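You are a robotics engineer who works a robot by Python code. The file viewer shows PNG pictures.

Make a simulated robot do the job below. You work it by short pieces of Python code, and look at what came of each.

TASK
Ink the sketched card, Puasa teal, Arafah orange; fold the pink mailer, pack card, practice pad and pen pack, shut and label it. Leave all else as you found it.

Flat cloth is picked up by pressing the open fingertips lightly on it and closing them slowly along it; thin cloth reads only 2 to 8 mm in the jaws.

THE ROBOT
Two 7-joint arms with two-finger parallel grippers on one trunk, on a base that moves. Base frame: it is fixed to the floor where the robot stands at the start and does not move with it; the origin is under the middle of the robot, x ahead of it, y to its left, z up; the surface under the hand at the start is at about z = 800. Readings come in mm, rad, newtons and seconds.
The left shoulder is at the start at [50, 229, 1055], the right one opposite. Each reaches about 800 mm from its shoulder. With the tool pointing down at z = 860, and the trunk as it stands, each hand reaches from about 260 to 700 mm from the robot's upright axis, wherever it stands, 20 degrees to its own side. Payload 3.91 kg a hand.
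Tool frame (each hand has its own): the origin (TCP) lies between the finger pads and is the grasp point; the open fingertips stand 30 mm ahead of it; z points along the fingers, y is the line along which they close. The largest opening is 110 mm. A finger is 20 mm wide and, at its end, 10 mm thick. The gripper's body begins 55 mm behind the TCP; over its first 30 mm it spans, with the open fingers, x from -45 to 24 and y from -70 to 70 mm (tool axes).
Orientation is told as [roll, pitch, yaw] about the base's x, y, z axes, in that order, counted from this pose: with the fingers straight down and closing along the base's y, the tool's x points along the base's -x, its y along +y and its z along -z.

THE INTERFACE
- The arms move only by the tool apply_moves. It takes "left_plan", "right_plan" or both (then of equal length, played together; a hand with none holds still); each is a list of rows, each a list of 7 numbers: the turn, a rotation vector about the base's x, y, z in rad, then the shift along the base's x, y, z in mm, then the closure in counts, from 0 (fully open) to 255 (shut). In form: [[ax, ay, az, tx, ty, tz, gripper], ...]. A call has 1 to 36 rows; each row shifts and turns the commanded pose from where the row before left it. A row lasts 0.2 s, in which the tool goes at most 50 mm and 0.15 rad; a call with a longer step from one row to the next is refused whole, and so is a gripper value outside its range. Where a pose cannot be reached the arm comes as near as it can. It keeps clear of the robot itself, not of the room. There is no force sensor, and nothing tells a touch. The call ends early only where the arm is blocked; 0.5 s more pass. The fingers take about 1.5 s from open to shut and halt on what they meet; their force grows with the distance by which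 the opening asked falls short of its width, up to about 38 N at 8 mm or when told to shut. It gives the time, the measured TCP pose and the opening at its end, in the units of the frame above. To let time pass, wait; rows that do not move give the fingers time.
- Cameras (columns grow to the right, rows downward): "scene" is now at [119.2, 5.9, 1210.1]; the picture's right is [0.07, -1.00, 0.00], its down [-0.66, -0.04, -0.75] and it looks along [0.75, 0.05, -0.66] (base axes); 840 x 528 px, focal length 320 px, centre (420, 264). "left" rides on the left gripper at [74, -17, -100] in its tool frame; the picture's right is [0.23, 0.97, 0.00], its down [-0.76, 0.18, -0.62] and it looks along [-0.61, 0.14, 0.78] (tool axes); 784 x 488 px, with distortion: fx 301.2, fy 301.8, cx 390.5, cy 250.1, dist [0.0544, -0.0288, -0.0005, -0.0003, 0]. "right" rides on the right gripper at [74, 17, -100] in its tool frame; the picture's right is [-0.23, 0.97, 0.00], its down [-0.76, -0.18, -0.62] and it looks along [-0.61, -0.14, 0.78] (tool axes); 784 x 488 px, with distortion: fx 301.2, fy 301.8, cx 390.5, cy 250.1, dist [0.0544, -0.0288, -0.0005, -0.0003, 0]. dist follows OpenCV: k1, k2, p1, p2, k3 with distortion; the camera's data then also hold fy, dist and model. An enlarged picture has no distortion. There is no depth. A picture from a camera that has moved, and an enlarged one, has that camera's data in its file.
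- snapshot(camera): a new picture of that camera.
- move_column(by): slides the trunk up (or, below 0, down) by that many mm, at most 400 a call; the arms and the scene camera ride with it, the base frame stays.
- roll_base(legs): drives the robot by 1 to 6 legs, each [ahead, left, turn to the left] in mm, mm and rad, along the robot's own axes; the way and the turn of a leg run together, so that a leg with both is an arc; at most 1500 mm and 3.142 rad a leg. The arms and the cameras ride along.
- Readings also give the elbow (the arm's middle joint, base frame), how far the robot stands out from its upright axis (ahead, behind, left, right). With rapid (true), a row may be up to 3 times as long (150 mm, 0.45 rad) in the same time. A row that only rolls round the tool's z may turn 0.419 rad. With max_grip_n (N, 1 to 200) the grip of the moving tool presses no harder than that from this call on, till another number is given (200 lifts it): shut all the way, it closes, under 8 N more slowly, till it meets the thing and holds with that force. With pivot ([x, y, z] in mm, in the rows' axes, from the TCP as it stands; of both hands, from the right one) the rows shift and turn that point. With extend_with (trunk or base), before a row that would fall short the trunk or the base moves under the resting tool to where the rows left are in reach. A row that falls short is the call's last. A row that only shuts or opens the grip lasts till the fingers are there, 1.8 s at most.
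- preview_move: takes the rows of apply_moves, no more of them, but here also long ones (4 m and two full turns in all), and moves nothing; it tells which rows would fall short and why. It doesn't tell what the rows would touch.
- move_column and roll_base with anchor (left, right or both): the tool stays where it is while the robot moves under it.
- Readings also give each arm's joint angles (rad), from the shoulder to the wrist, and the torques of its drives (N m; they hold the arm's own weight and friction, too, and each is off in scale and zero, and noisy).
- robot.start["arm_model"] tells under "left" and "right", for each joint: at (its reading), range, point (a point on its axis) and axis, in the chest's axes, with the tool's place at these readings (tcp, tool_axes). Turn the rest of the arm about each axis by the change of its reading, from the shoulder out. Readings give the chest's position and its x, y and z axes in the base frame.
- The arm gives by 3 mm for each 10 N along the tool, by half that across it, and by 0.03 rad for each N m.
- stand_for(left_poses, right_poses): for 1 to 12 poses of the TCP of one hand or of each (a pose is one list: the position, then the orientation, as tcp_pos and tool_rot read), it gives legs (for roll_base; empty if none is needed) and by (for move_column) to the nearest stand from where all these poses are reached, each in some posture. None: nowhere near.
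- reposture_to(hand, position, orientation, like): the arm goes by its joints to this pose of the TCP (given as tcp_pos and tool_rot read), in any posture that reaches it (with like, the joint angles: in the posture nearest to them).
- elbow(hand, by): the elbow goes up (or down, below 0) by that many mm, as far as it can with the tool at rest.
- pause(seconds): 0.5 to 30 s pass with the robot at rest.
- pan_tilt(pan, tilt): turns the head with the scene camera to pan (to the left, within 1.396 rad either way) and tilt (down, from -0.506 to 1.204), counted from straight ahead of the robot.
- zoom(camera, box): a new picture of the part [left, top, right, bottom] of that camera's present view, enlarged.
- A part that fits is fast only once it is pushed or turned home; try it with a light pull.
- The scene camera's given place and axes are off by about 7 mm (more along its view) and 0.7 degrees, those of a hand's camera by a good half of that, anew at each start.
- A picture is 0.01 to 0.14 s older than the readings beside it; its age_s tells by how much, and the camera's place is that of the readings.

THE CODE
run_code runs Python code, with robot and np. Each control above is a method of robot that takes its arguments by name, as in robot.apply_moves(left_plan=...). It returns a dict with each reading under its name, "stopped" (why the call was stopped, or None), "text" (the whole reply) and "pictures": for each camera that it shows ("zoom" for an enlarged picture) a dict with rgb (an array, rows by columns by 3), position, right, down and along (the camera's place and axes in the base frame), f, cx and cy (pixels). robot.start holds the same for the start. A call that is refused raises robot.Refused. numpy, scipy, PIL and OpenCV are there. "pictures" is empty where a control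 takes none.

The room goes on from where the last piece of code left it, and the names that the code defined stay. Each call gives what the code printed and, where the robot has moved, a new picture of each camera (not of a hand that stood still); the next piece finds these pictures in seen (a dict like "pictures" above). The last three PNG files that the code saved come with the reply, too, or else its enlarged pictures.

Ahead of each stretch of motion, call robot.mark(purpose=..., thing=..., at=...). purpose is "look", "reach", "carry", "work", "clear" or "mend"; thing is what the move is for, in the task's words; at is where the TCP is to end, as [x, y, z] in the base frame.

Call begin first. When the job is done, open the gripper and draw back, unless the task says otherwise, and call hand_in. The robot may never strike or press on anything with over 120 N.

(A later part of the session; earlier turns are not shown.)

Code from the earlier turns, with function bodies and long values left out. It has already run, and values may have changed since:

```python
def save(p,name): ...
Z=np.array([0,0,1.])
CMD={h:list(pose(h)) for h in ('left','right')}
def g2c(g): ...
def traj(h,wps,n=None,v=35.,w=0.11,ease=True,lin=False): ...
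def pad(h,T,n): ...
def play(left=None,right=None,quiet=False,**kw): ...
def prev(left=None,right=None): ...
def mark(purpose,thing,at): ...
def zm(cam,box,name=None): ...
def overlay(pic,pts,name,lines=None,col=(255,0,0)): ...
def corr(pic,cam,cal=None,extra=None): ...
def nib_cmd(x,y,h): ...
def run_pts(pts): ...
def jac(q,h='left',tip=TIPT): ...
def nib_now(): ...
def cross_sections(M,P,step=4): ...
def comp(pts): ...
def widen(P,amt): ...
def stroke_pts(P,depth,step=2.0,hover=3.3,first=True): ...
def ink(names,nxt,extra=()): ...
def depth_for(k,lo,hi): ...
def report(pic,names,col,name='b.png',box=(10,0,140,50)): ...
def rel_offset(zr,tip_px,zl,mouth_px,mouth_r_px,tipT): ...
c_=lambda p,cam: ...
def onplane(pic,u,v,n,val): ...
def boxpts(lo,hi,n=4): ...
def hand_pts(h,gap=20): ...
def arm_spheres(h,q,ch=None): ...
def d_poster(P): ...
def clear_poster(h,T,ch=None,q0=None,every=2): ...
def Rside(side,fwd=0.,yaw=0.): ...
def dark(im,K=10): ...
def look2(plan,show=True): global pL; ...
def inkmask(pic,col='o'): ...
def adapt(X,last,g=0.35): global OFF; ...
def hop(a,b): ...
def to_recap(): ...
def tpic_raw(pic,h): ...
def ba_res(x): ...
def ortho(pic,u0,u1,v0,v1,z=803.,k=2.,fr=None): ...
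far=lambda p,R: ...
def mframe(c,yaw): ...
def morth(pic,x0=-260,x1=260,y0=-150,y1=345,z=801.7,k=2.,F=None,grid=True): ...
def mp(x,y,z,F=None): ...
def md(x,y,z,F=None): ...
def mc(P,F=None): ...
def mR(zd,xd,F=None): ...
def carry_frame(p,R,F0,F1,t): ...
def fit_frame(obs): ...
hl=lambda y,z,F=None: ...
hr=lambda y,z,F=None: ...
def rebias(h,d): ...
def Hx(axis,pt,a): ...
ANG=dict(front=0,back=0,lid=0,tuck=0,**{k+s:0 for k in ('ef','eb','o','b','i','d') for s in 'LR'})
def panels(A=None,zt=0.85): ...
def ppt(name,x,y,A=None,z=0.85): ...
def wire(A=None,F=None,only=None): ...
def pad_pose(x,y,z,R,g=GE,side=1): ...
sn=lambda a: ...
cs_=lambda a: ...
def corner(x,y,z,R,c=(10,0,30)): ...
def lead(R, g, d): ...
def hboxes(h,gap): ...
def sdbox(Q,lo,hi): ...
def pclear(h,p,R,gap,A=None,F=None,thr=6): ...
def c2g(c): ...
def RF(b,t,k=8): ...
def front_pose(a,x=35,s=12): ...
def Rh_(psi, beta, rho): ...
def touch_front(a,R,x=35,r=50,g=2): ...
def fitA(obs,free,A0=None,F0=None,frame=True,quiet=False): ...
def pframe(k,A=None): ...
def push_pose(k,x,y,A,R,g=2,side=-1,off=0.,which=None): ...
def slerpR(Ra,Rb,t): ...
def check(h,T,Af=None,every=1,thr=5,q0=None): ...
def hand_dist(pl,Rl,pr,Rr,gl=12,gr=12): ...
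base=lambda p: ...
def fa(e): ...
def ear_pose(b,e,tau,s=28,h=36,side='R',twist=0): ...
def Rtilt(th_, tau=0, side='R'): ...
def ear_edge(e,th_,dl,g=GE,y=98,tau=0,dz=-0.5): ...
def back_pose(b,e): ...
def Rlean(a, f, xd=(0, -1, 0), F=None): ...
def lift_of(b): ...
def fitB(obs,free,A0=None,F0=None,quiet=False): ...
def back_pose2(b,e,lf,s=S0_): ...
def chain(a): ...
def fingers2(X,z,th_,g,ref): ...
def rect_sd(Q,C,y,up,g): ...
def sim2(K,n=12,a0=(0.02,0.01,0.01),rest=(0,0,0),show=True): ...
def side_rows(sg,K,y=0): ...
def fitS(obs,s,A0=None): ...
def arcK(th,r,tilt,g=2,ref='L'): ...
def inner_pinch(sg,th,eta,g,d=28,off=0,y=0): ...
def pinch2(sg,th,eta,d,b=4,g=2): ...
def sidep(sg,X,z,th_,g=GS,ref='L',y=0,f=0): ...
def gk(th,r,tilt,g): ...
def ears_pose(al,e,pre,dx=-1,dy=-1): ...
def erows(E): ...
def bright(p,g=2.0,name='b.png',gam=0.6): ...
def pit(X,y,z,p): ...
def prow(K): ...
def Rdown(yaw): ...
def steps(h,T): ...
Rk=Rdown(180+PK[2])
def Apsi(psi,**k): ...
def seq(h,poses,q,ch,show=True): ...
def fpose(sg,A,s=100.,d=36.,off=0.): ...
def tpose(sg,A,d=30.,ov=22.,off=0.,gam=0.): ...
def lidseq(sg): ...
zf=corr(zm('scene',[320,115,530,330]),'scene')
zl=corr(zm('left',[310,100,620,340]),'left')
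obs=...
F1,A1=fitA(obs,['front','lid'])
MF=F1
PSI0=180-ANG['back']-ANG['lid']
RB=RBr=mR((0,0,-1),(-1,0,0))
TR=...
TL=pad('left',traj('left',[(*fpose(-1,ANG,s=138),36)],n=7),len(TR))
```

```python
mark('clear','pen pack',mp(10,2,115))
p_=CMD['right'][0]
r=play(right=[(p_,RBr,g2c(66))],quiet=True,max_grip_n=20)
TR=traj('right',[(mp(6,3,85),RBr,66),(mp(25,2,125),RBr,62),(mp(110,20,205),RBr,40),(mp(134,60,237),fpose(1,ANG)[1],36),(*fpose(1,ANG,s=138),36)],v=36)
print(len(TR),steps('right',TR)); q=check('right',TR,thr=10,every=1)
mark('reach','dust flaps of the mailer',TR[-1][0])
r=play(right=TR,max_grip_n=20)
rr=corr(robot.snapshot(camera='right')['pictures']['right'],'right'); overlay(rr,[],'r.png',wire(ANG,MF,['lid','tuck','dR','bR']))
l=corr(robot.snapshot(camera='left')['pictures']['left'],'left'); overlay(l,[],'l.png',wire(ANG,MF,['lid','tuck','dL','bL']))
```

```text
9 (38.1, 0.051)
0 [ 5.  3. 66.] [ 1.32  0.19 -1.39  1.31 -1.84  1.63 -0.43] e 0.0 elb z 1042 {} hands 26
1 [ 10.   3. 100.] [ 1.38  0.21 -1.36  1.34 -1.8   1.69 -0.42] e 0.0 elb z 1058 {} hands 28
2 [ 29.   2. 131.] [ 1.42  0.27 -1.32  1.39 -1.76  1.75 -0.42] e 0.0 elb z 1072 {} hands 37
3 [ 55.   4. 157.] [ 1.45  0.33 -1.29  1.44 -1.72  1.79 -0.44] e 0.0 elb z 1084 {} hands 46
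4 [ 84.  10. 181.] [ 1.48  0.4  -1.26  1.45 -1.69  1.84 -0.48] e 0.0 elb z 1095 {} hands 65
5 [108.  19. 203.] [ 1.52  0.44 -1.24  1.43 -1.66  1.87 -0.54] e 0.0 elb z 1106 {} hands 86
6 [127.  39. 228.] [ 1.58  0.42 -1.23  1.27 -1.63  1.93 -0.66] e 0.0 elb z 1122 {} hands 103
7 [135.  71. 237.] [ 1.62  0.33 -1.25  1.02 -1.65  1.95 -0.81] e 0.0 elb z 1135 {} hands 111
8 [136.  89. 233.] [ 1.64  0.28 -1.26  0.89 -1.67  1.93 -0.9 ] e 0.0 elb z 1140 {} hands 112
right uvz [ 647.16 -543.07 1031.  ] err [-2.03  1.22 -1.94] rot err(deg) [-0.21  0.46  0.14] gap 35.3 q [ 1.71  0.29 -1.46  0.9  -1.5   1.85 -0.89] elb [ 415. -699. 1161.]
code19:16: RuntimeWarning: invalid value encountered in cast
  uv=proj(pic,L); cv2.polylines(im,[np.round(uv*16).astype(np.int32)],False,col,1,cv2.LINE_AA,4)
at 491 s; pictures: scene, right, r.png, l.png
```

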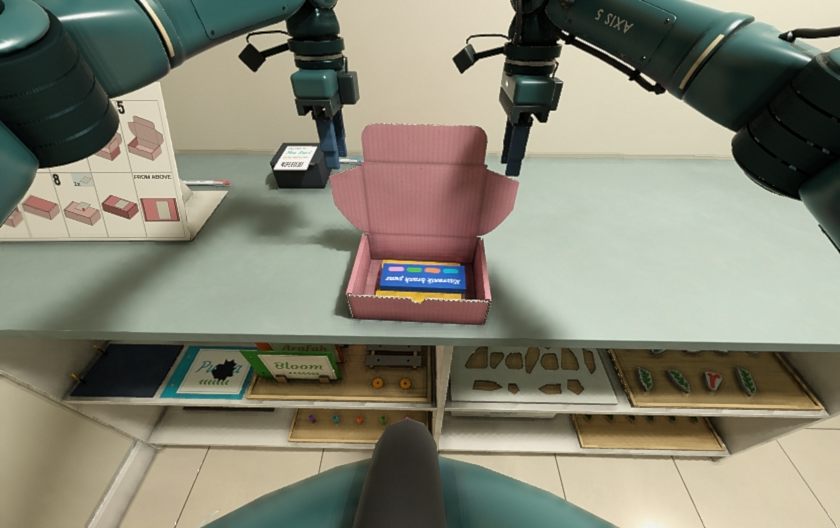

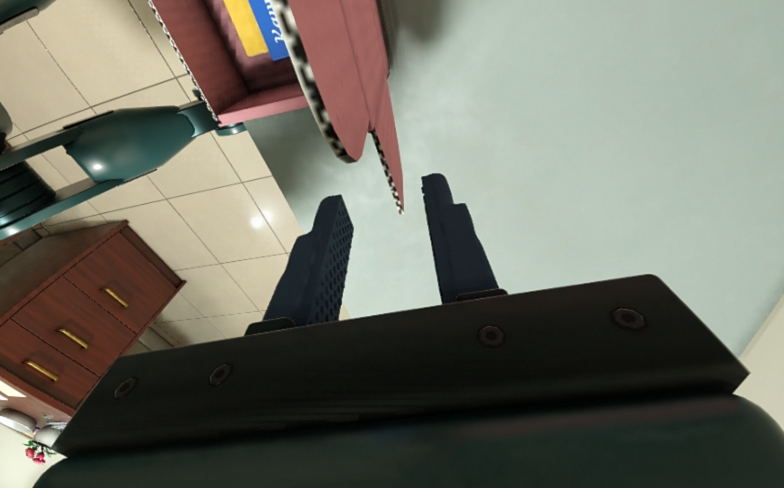

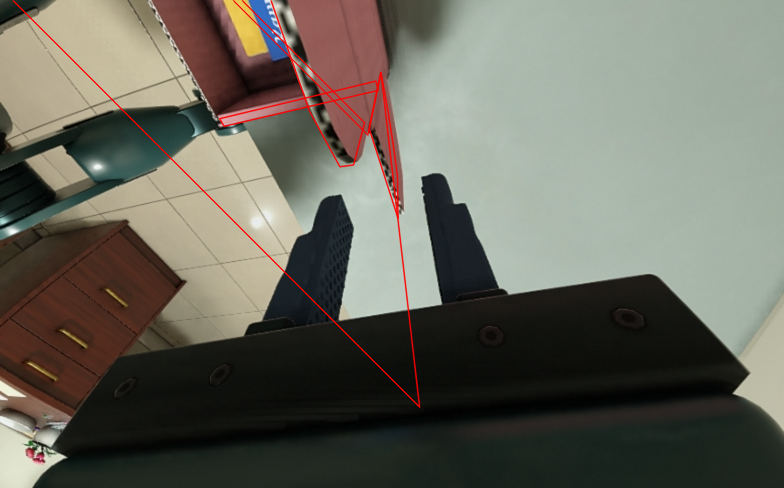

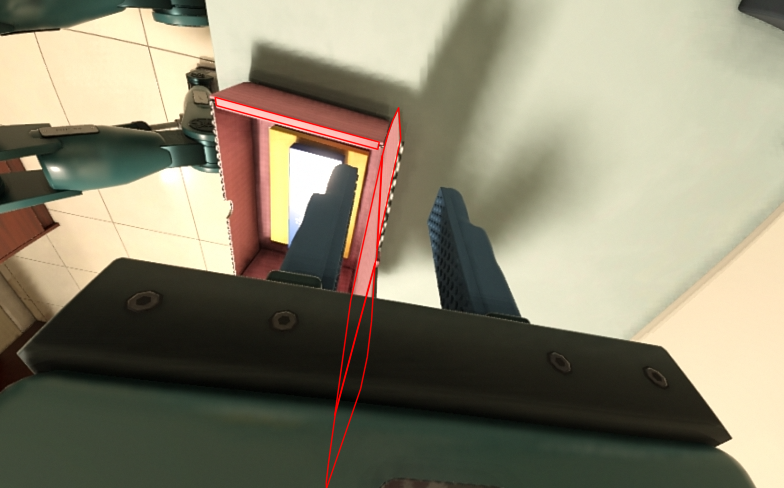

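```python
def frow(sg,psi,phi,g,s=100.,d=36.,dz=0.):
    p,R=fpose(sg,Apsi(psi,dL=phi,dR=phi),s,d); return (p+Z*dz,R,g2c(g))
PSI0=94.8
FK=[(PSI0,a) for a in (4,11,19,27,35,43,51,59,67,75,82,88,92)]+[(p_,94) for p_ in (92,87,80,73,66,60,54,49,44,41)]
for h,sg in (('left',-1),('right',1)):
    T=[frow(sg,PSI0,0,30)]+[frow(sg,a,b,2.3,dz=-1.5) for a,b in FK]
    q=check(h,T,Af=lambda i:Apsi(([(PSI0,0)]+FK)[i][0],dL=([(PSI0,0)]+FK)[i][1],dR=([(PSI0,0)]+FK)[i][1]),thr=-9,every=4)
    for i in (0,4,8,13,18,23):
        a,b=([(PSI0,0)]+FK)[i]; print('    ',i,{k:v for k,v in pclear(h,T[i][0],T[i][1],c2g(T[i][2]),Apsi(a,dL=b,dR=b),thr=12).items() if not k.endswith(('dL','dR'))})
    globals()['TF_'+h]=T
print(min(hand_dist(a[0],a[1],b[0],b[1],3,3)[0] for a,b in zip(TF_left,TF_right)))
e_=TF_right[-1]; t0=tpose(1,Apsi(41))
PR=[(e_[0]-e_[1][:,2]*25,e_[1]),(e_[0]-e_[1][:,2]*25+md(35,0,0),e_[1]),(mp(190,-60,180),slerpR(e_[1],t0[1],0.5)),tpose(1,Apsi(41),ov=-25),t0]+[tpose(1,Apsi(41,tuck=a)) for a in (30,65,100)]+[tpose(1,Apsi(17,tuck=98))]
r=prev(left=pad('left',TF_left,len(TF_right)+len(PR)),right=TF_right+[(p,R,0.) for p,R in PR])
```

```text
0 [-136.   85.  195.] [ 1.78  0.19 -1.8   0.79  1.88 -1.66 -1.06] e 0.0 elb z 1175 {} hands 113
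4 [-132.   69.  195.] [ 1.81  0.25 -1.83  0.93  1.92 -1.62 -0.51] e 0.0 elb z 1183 {} hands 105
8 [-119.   54.  196.] [ 1.84  0.26 -1.87  1.03  1.96 -1.59  0.11] e 0.0 elb z 1193 {} hands 86
12 [-101.   49.  197.] [ 1.87  0.23 -1.91  1.04  2.01 -1.56  0.65] e 0.0 elb z 1200 {} hands 67
16 [-98.  16. 186.] [ 1.97  0.4  -1.96  1.52  1.8  -1.28  1.06] e 0.0 elb z 1223 {} hands 92
20 [-98. -31. 148.] [ 1.98  0.53 -2.07  2.08  1.07 -1.12  1.73] e 0.0 elb z 1218 {} hands 181
23 [-98. -47. 122.] [ 1.87  0.52 -2.14  2.22  0.62 -1.26  2.02] e 0.0 elb z 1188 {} hands 210
     0 {'bump:tuck': 6.3}
     4 {'body:tuck': 11.9, 'bump:tuck': 4.1}
     8 {'body:tuck': 10.1, 'bump:tuck': -0.2}
     13 {'body:tuck': 4.9, 'bump:tuck': 0.6}
     18 {'body:tuck': 3.6, 'bump:tuck': 0.7}
     23 {'body:tuck': 4.1, 'bump:tuck': 1.0}
0 [136.  85. 195.] [ 1.65  0.33 -1.48  0.97 -1.52  1.78 -0.86] e 0.0 elb z 1142 {} hands 112
4 [132.  69. 195.] [ 1.65  0.37 -1.48  1.08 -1.5   1.77 -0.31] e 0.0 elb z 1142 {} hands 119
8 [119.  54. 196.] [ 1.65  0.38 -1.48  1.16 -1.48  1.77  0.32] e 0.0 elb z 1143 {} hands 143
12 [101.  49. 197.] [ 1.66  0.35 -1.49  1.16 -1.47  1.76  0.86] e 0.0 elb z 1145 {} hands 129
16 [ 98.  16. 186.] [ 1.66  0.5  -1.51  1.6  -1.65  1.6   1.22] e 0.0 elb z 1142 {} hands 136
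20 [ 98. -31. 148.] [ 1.59  0.62 -1.64  2.11 -2.22  1.51  1.66] e 0.0 elb z 1120 {} hands 183
23 [ 98. -47. 122.] [ 1.51  0.6  -1.78  2.24 -2.6   1.58  1.85] e 0.0 elb z 1097 {} hands 211
     0 {}
     4 {}
     8 {}
     13 {'body:tuck': 6.9}
     18 {'body:tuck': 5.6}
     23 {'body:tuck': 6.1}
71.93067285496883
every row is in reach
at 491 s; pictures: scene
```

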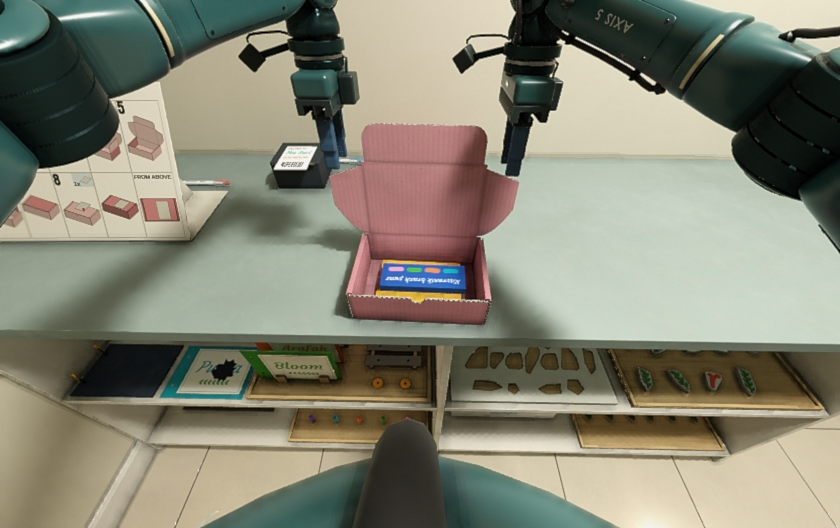

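```python
FS,FD=102.,40.
mark('reach','dust flaps of the mailer',frow(-1,PSI0,0,30,FS,FD)[0])
TT={h:[frow(sg,PSI0,0,g,s_,d_) for g,s_,d_ in ((30,130,38),(22,114,40),(16,FS,FD),(0,FS,FD),(0,FS,FD),(0,FS,FD))] for h,sg in (('left',-1),('right',1))}
r=play(**TT,max_grip_n=25)
z=corr(zm('scene',[300,105,550,330]),'scene'); overlay(z,[],'z1.png',wire(Apsi(PSI0),MF,['front','lid','tuck','dR','dL']))
```

```text
left uvz [ 658.39 -266.28  996.2 ] err [ 1.84  1.68 -0.95] rot err(deg) [-0.29 -0.03 -0.15] gap 2.3 q [ 1.77  0.2  -1.78  0.79  1.87 -1.66 -1.07] elb [ 409. -128. 1172.]
right uvz [ 644.28 -547.86  995.7 ] err [-0.85  0.26 -1.45] rot err(deg) [-0.22  0.25  0.08] gap 2.0 q [ 1.65  0.35 -1.48  0.99 -1.52  1.78 -0.85] elb [ 414. -715. 1141.]
at 494 s; pictures: scene, right, left, z1.png
```

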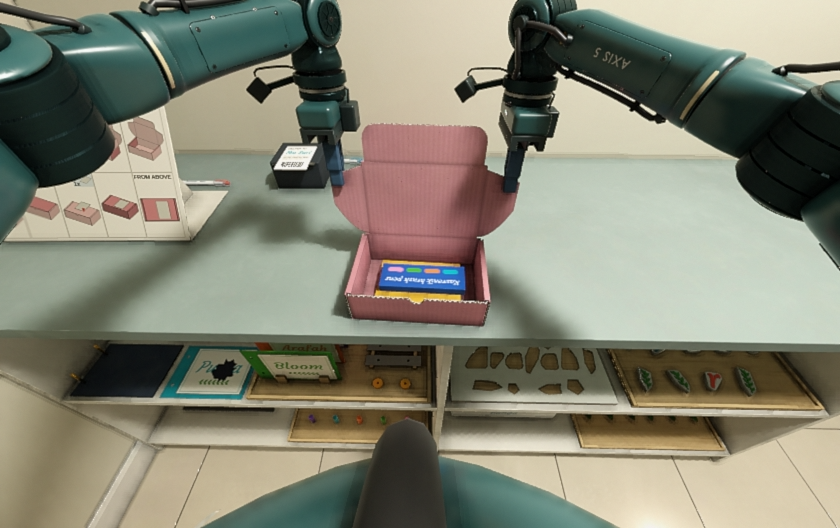

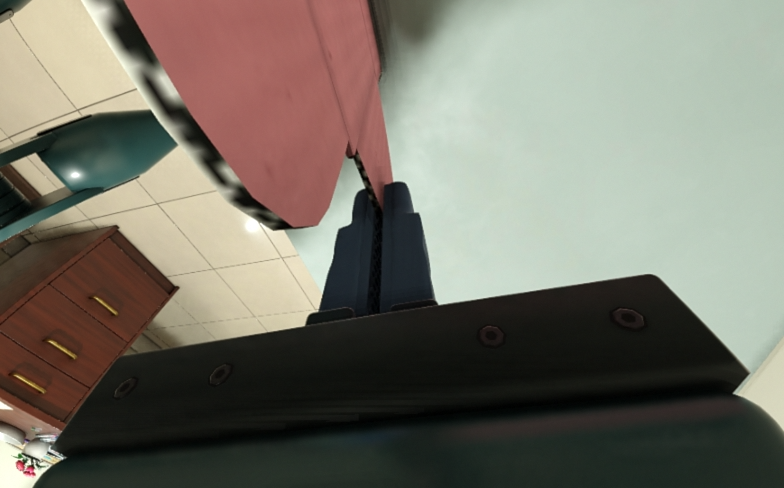

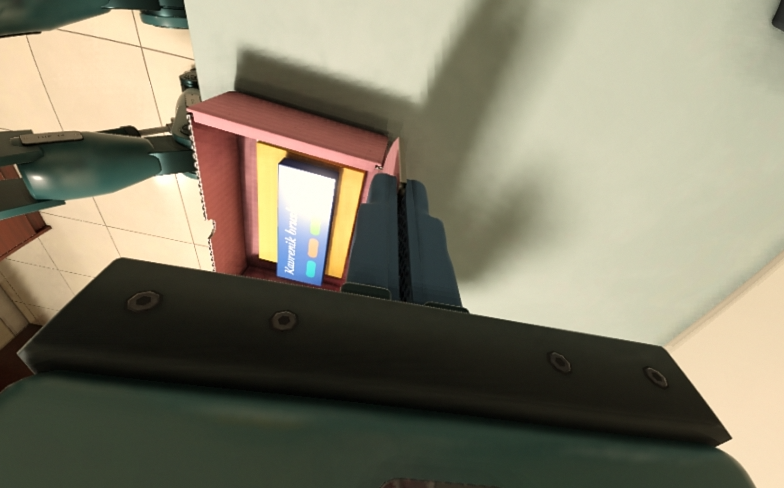

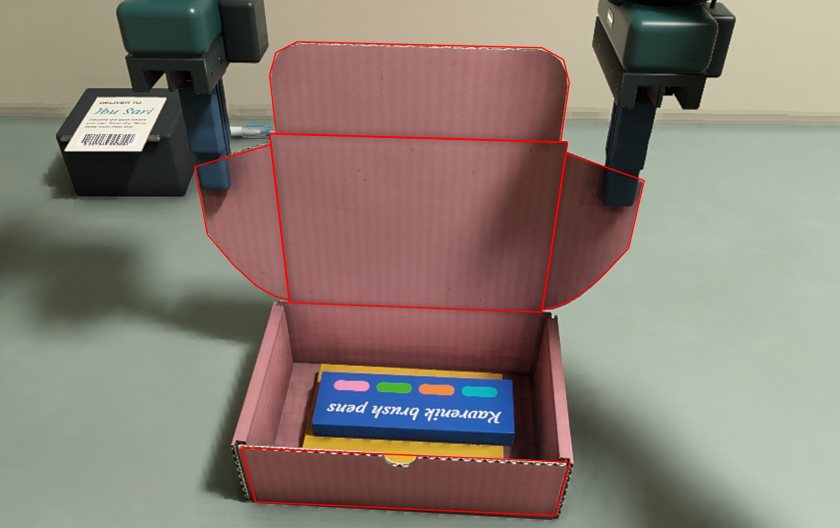

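```python
DD={'left':41.3,'right':39.8}
def frows(K,dz=-1.): return {h:[frow(sg,a,b,0,FS-1.2,DD[h],dz) for a,b in K] for h,sg in (('left',-1),('right',1))}
FK=[(PSI0,a) for a in (4,11,19,27,35,43,51,59,67,75,82)]+[(94,88),(91,92),(86,93.5),(79,93.5),(72,93.5),(68,93.5)]
TT=frows(FK); print(steps('left',TT['left']),steps('right',TT['right']))
mark('work','dust flaps and lid of the mailer',TT['left'][-1][0])
r=play(**TT,max_grip_n=25)
z=corr(zm('scene',[310,130,540,335]),'scene'); overlay(z,[],'z1.png',wire(Apsi(68,dL=93.5,dR=93.5),MF,['front','lid','tuck','dR','dL']))
```

```text
(16.7, 0.14) (16.7, 0.14)
left uvz [ 556.9  -305.59  971.6 ] err [0.26 0.85 1.16] rot err(deg) [ 0.1  -0.73 -0.32] gap 2.3 q [ 2.03  0.48 -2.03  1.85  1.51 -1.12  1.36] elb [ 362.  -42. 1234.]
right uvz [ 550.42 -501.78  971.6 ] err [0.36 0.01 0.6 ] rot err(deg) [0.05 0.35 0.47] gap 1.9 q [ 1.65  0.59 -1.56  1.89 -1.86  1.52  1.42] elb [ 388. -785. 1138.]
at 497 s; pictures: scene, right, left, z1.png
```

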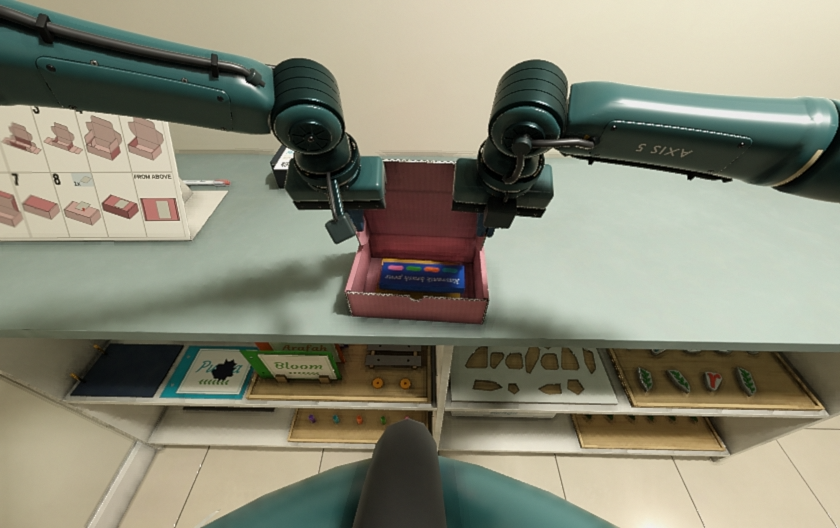

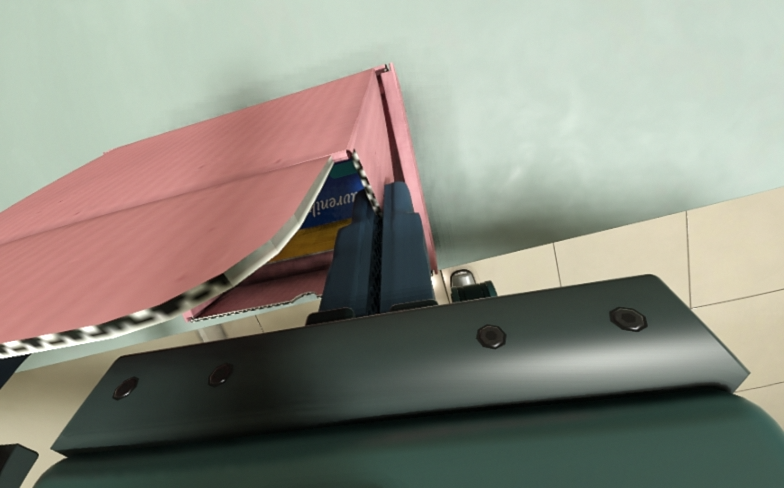

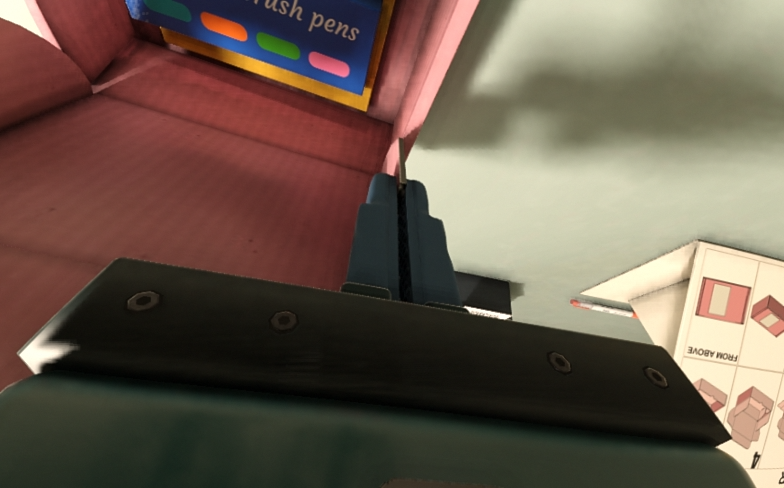

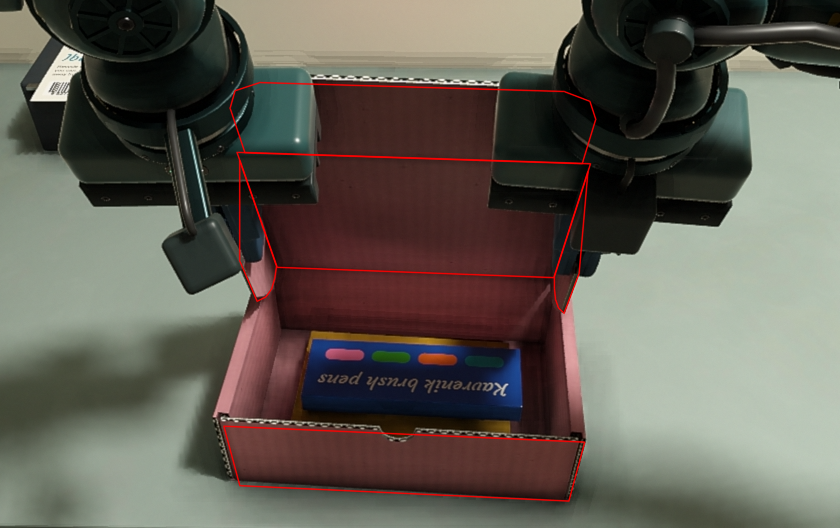

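```python
TT=frows([(64,93.5),(58,93.5),(52,93.5),(46,93.5),(42,93.5),(40,93.5)],dz=-1.5)
mark('work','dust flaps and lid of the mailer',TT['left'][-1][0])
r=play(**TT,max_grip_n=25)
z=corr(zm('scene',[310,130,540,335]),'scene'); overlay(z,[],'z1.png',wire(Apsi(40,dL=93.5,dR=93.5),MF,['front','lid','tuck','dR','dL']))
rr=corr(robot.snapshot(camera='right')['pictures']['right'],'right'); overlay(rr,[],'r.png',wire(Apsi(40,dL=93.5,dR=93.5),MF,['lid','dR','bR']))
```

```text
left uvz [ 518.2  -304.16  916.1 ] err [ 1.01  0.68 -0.51] rot err(deg) [ 0.29 -1.05 -0.3 ] gap 2.3 q [ 1.91  0.48 -2.22  2.25  0.56 -1.26  2.11] elb [ 373.  -43. 1197.]
right uvz [ 510.47 -498.18  918.5 ] err [0.28 1.98 0.74] rot err(deg) [ 0.07 -0.16  0.38] gap 1.9 q [ 1.54  0.59 -1.83  2.26 -2.63  1.58  1.9 ] elb [ 386. -790. 1104.]
at 499 s; pictures: scene, right, left, z1.png, r.png
```

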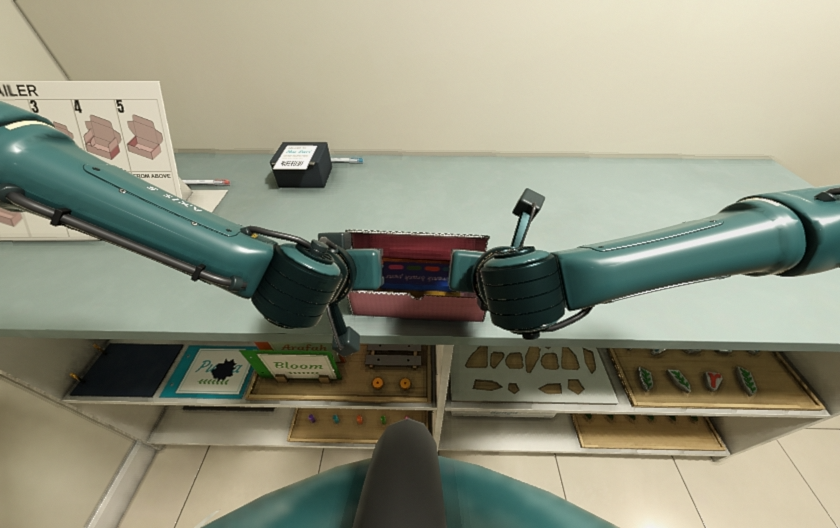

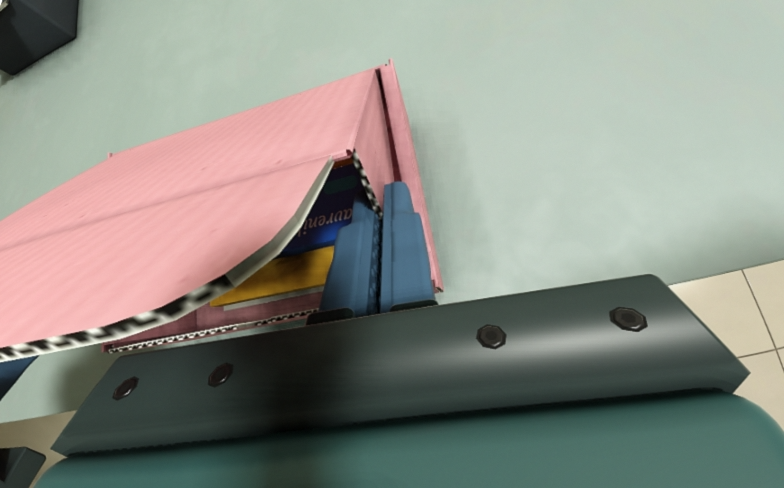

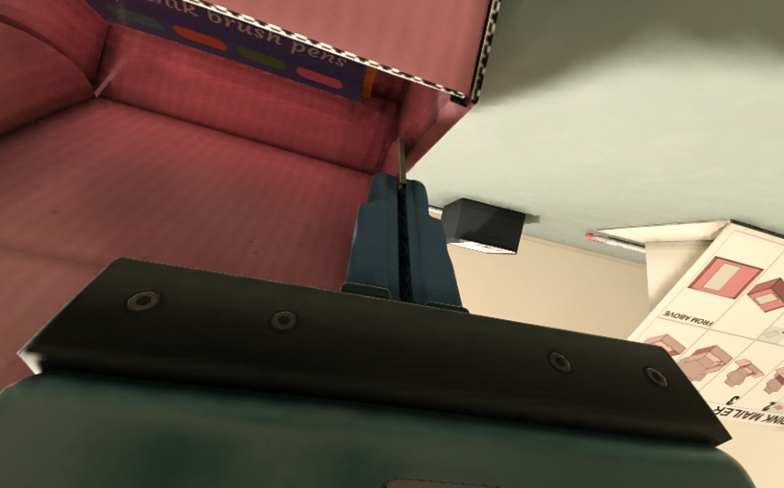

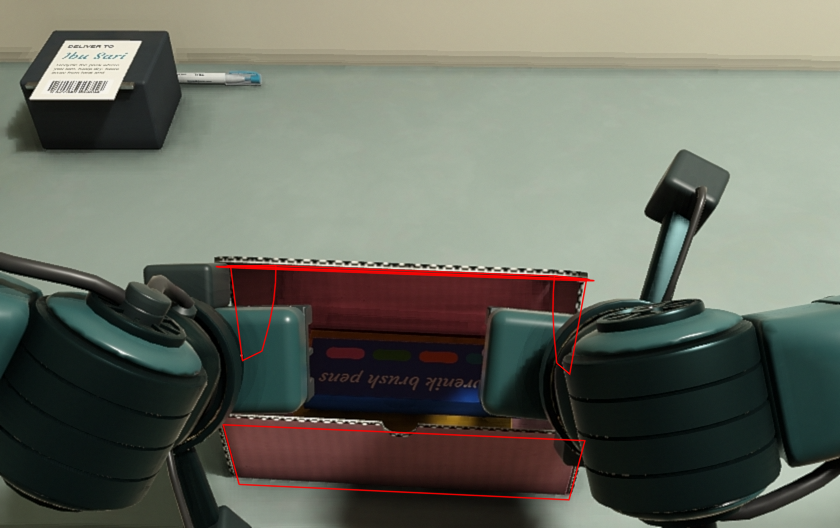

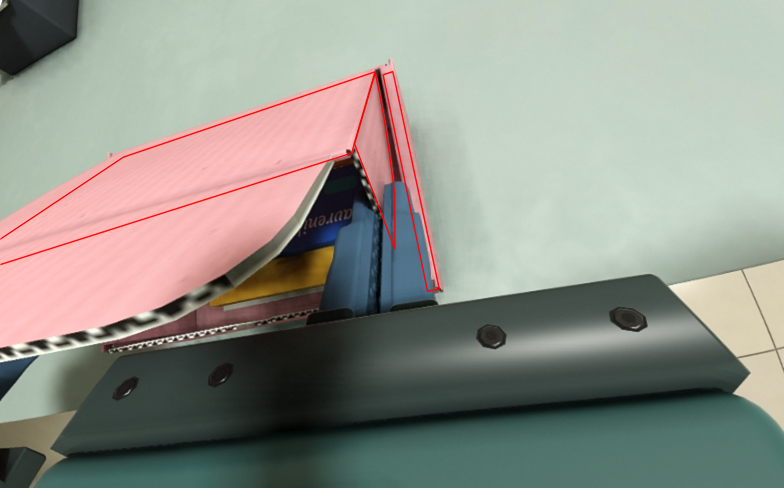

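```python
l=corr(robot.snapshot(camera='left')['pictures']['left'],'left')
zr=corr(zm('right',[300,40,460,200]),'right'); save(zr,'z2.png')
zl=corr(zm('left',[340,60,520,200]),'left'); bright(zl,1.6,'z3.png',0.7)
save(z,'z1.png')
```

```text
at 499 s; pictures: z2.png, z3.png, z1.png
```

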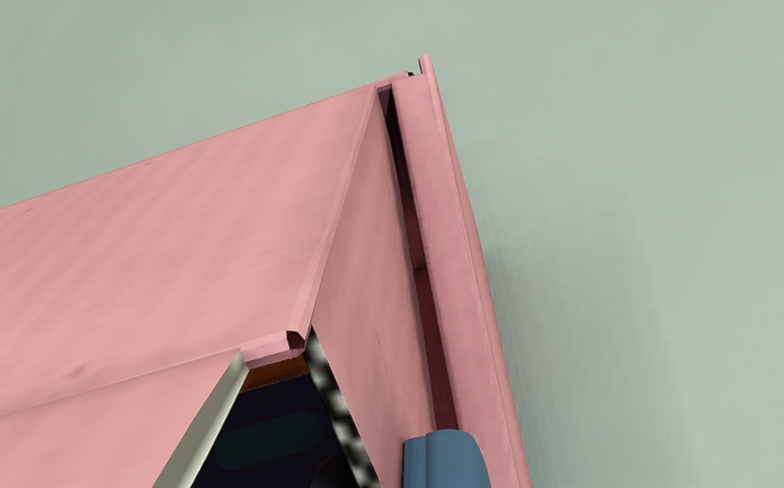

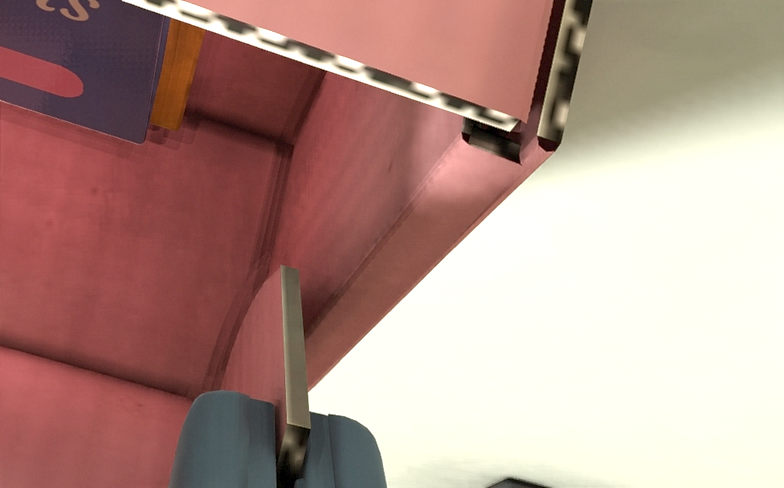

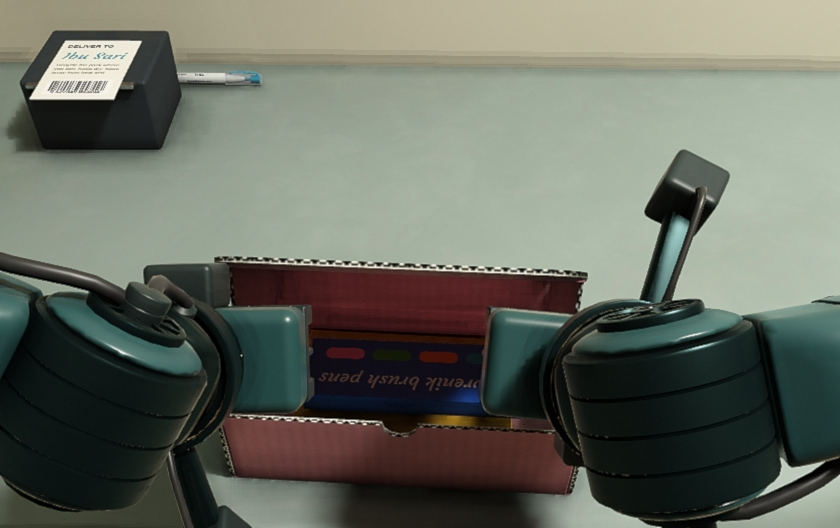

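```python
obs=[(z,(232,477),'floor',(-112.3,-73.2,0.5)),(z,(571,493),'floor',(112.3,-73.2,0.5)),(zr,(424,57),'oR',(176.8,73.2,0.0)),(zr,(377,89),'lid',(100.2,139,0.0)),(zr,(298,340),'lid',(100.2,276.8,0.85)),
 (zl,(550,141),'oL',(-176.8,-73.2,0.85)),(zl,(521,124),'front',(-108,-136.8,0.85)),(z,(400,267),'tuck',(0,336.8,0.85)),(z,(381,424),'front',(-13,-136.8,0.85))]
F1,A1=fitA(obs,['front','back','lid','tuck'],A0=Apsi(40,dL=93.5,dR=93.5))
print(180-A1['back']-A1['lid'])
overlay(z,[],'z1.png',wire(A1,F1,['front','lid','tuck','dR','dL']))
```

```text
centre [ 568.8 -403.3] yaw -2.65 {'front': np.float64(88.2), 'back': np.float64(88.7), 'lid': np.float64(51.9), 'tuck': np.float64(-3.5)} res [ -1.6   3.7   1.2   5.1   0.1  10.5  -8.6  -3.7  -8.9   3.6 -10.3   1.3  -5.8  -4.   -2.2  -0.1  -3.2   3. ]
39.40331557255547
at 499 s; pictures: z1.png
```

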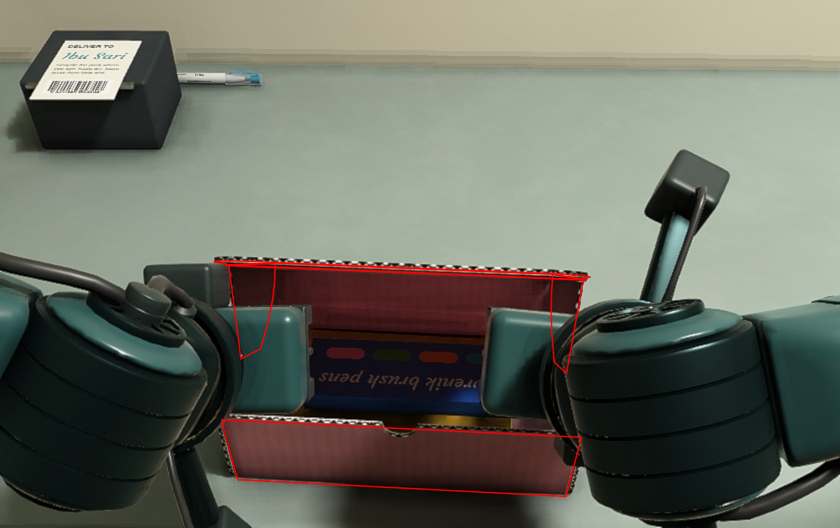

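```python
mark('clear','dust flaps of the mailer',CMD['right'][0])
r=play(left=[(*CMD['left'],g2c(16))]*2,right=[(*CMD['right'],g2c(16))]*2,max_grip_n=25)
z=corr(zm('scene',[310,130,540,335]),'scene'); overlay(z,[],'z1.png',wire(A1,F1,['front','lid','tuck','dR','dL']))
```

```text
left uvz [ 518.36 -304.48  918.1 ] err [1.17 0.36 1.49] rot err(deg) [ 0.26 -0.25  0.16] gap 16.2 q [ 1.92  0.48 -2.21  2.24  0.59 -1.25  2.1 ] elb [ 372.  -42. 1199.]
right uvz [ 508.87 -499.81  916.4 ] err [-1.32  0.35 -1.36] rot err(deg) [0.54 0.3  0.23] gap 16.0 q [ 1.54  0.6  -1.83  2.27 -2.62  1.57  1.9 ] elb [ 382. -787. 1102.]
at 500 s; pictures: scene, right, left, z1.png
```

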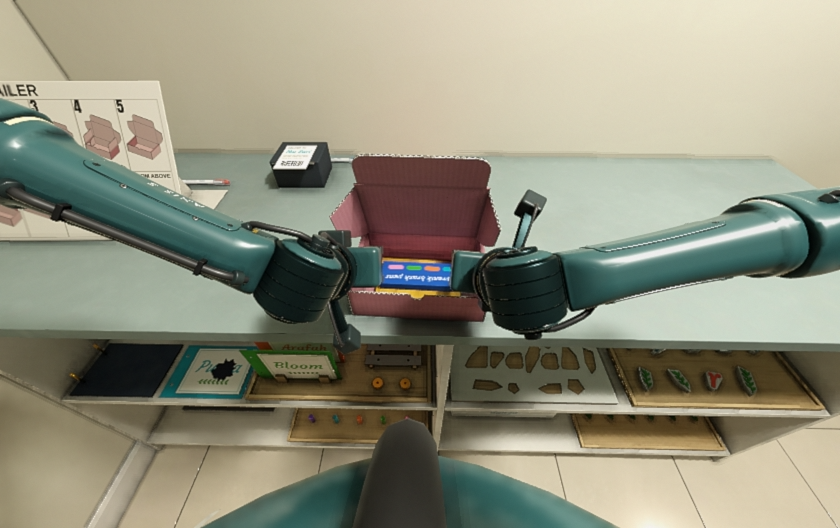

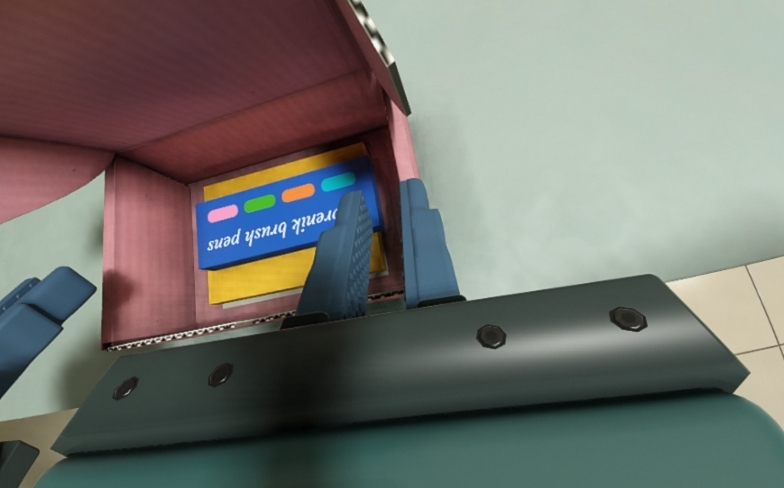

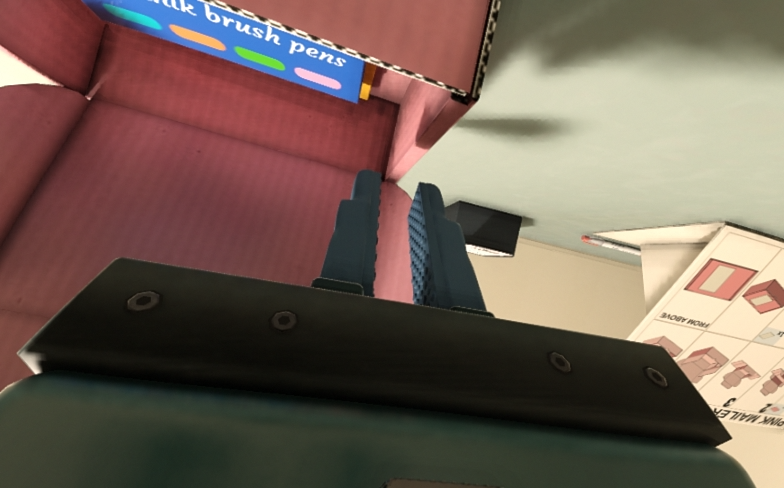

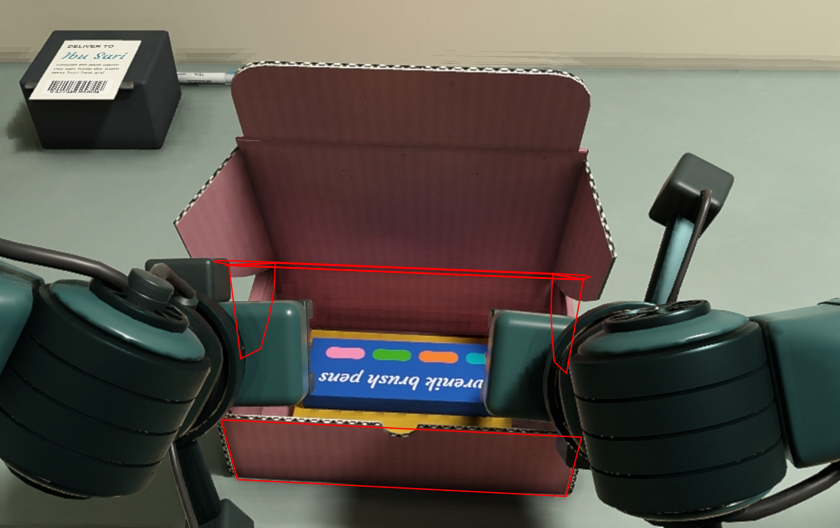

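```python
obs=[(z,(232,477),'floor',(-112.3,-73.2,0.5)),(z,(571,493),'floor',(112.3,-73.2,0.5)),(z,(237,139),'lid',(-100.2,276.8,0.85)),(z,(588,151),'lid',(100.2,276.8,0.85)),(z,(175,224),'dL',(-156.2,251,0.85)),(z,(615,258),'dR',(156.2,251,0.85)),
 (z,(598,298),'dR',(156.2,197,0.85)),(z,(263,63),'tuck',(-76,336.8,0.85)),(z,(564,73),'tuck',(76,336.8,0.85)),(z,(381,424),'front',(-13,-136.8,0.85))]
rr=corr(robot.snapshot(camera='right')['pictures']['right'],'right'); l=corr(robot.snapshot(camera='left')['pictures']['left'],'left')
obs+=[(rr,(409,113),'dR',(156.2,197,0.85)),(rr,(104,348),'oL',(-176.8,-73.2,0.85)),(l,(476,99),'oL',(-176.8,-73.2,0.85))]
F1,A1=fitA(obs,['front','lid','tuck','dL','dR'],A0={**Apsi(70,dL=55,dR=55),'back':89.5})
print(180-A1['back']-A1['lid'])
overlay(z,[],'z1.png',wire(A1,F1,['front','lid','tuck','dR','dL'])); overlay(rr,[],'r.png',wire(A1,F1,['front','back','bL','bR','dL']))
```

```text
centre [ 572.3 -403.9] yaw -2.65 {'front': np.float64(87.3), 'lid': np.float64(20.9), 'tuck': np.float64(-1.3), 'dL': np.float64(50.1), 'dR': np.float64(70.2)} res [ 0.1 -0.8  1.4  0.5 -0.1 -0.5 -0.3 -0.4 -0.1  0.1  1.1 -2.  -0.3  1.4 -3.   0.1 -3.2 -0.6 -2.2 -0.2  0.9  2.4  0.6  2.  -5.   0.2]
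69.56836214640278
at 500 s; pictures: z1.png, r.png
```

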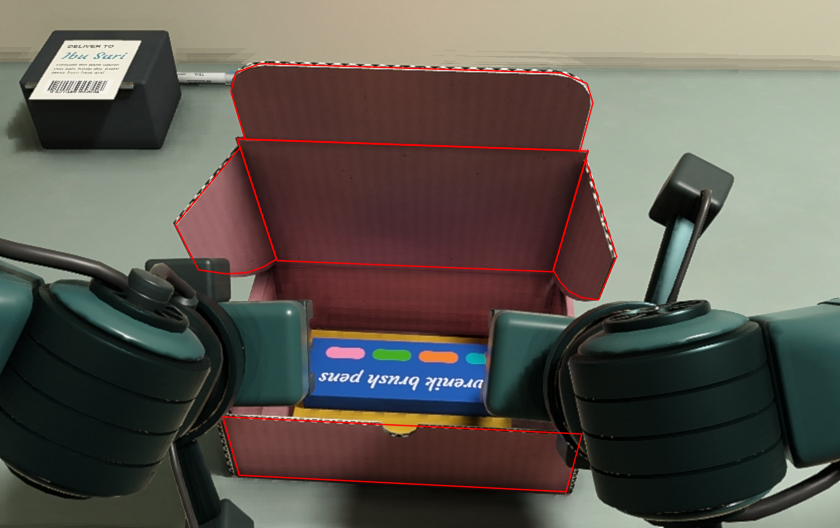

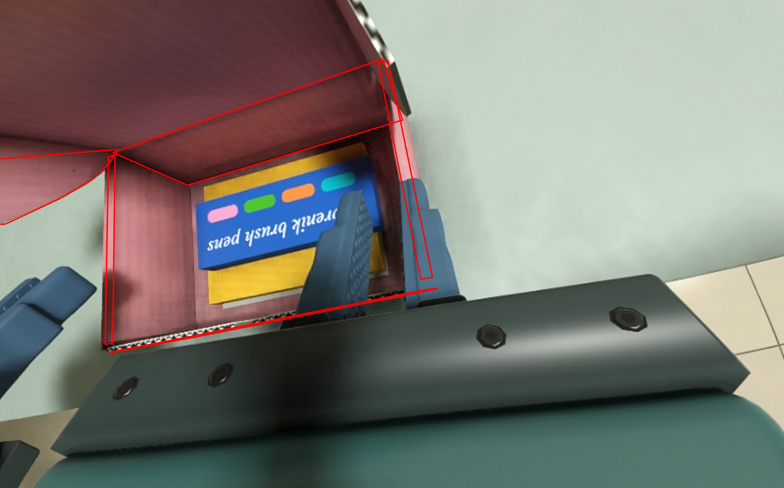

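```python
MF=F1; ANG.update({k:float(v) for k,v in A1.items()}); PSI0=69.6
TT={}
for h,sg in (('left',-1),('right',1)):
    p_,R_=CMD[h]; ph,Rh=fpose(sg,ANG,s=136,d=42)
    W_=[(p_+md(sg*4,-6,32),slerpR(R_,Rh,0.3),22),(ph+md(0,-26,-4),slerpR(R_,Rh,0.75),32),(ph,Rh,34)]
    T=traj(h,W_,n=9); TT[h]=T; print(steps(h,T)); check(h,T,thr=14)
r=prev(**TT)
```

```text
(23.2, 0.114)
0 [-97. -62. 123.] [ 1.95  0.49 -2.21  2.25  0.64 -1.22  2.03] e 0.0 elb z 1208 {} hands 75
1 [-98. -65. 136.] [ 2.03  0.51 -2.21  2.25  0.77 -1.13  1.88] e 0.0 elb z 1227 {} hands 79
2 [-101.  -66.  150.] [ 2.1   0.53 -2.21  2.24  0.92 -1.06  1.69] e 0.0 elb z 1244 {} hands 82
3 [-107.  -62.  168.] [ 2.17  0.56 -2.2   2.2   1.09 -1.    1.46] e 0.0 elb z 1259 {} hands 91
4 [-117.  -55.  188.] [ 2.22  0.6  -2.18  2.14  1.29 -0.98  1.18] e 0.0 elb z 1267 {} hands 106
5 [-126.  -46.  203.] [ 2.24  0.61 -2.16  2.06  1.45 -1.    0.92] e 0.0 elb z 1269 {} hands 120
6 [-127.  -37.  208.] [ 2.22  0.59 -2.14  1.98  1.57 -1.04  0.72] e 0.0 elb z 1268 {} hands 125
7 [-128.  -23.  210.] [ 2.19  0.56 -2.11  1.87  1.66 -1.09  0.52] e 0.0 elb z 1265 {} hands 130
8 [-127.  -16.  210.] [ 2.17  0.53 -2.1   1.81  1.71 -1.11  0.43] e 0.0 elb z 1263 {} hands 132
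(19.2, 0.081)
0 [100. -60. 124.] [ 1.56  0.61 -1.81  2.27 -2.56  1.57  1.86] e 0.0 elb z 1108 {} hands 74
1 [101. -63. 137.] [ 1.61  0.63 -1.77  2.27 -2.43  1.54  1.77] e 0.0 elb z 1121 {} hands 78
2 [103. -64. 151.] [ 1.65  0.65 -1.73  2.26 -2.3   1.52  1.66] e 0.0 elb z 1133 {} hands 82
3 [107. -62. 168.] [ 1.7   0.67 -1.68  2.23 -2.16  1.51  1.55] e 0.0 elb z 1145 {} hands 87
4 [111. -58. 187.] [ 1.74  0.68 -1.64  2.19 -2.03  1.5   1.42] e 0.0 elb z 1156 {} hands 95
5 [114. -52. 200.] [ 1.77  0.69 -1.61  2.12 -1.91  1.51  1.29] e 0.0 elb z 1163 {} hands 102
6 [115. -44. 205.] [ 1.77  0.67 -1.59  2.05 -1.83  1.52  1.18] e 0.0 elb z 1166 {} hands 107
7 [115. -30. 207.] [ 1.77  0.65 -1.59  1.95 -1.76  1.53  1.05] e 0.0 elb z 1167 {} hands 113
8 [114. -22. 207.] [ 1.77  0.63 -1.58  1.89 -1.73  1.53  0.99] e 0.0 elb z 1167 {} hands 116
every row is in reach
at 500 s; pictures: scene
```

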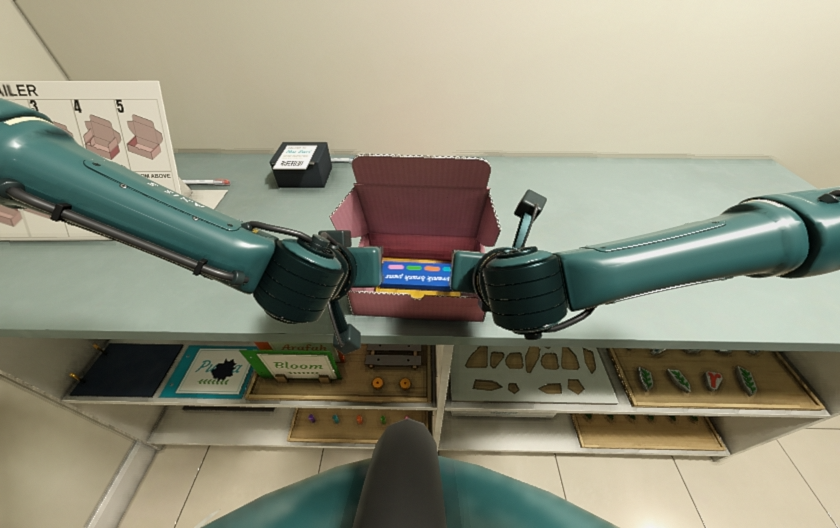

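```python
mark('mend','dust flaps of the mailer',TT['left'][-1][0])
r=play(**TT,max_grip_n=25)
rr=corr(robot.snapshot(camera='right')['pictures']['right'],'right'); overlay(rr,[],'r.png',wire(ANG,MF,['lid','dR','bR']))
l=corr(robot.snapshot(camera='left')['pictures']['left'],'left'); overlay(l,[],'l.png',wire(ANG,MF,['lid','dL','bL']))
```

```text
left uvz [ 564.21 -272.52 1010.2 ] err [1.61 3.67 0.25] rot err(deg) [ 0.03 -0.17 -0.3 ] gap 33.9 q [ 2.18  0.53 -2.12  1.81  1.71 -1.1   0.42] elb [ 335.  -29. 1264.]
right uvz [ 542.81 -515.98 1004.8 ] err [-1.8   1.17 -2.61] rot err(deg) [0.33 0.27 0.38] gap 39.4 q [ 1.77  0.63 -1.6   1.9  -1.73  1.52  0.99] elb [ 374. -798. 1171.]
at 503 s; pictures: scene, right, left, r.png, l.png
```

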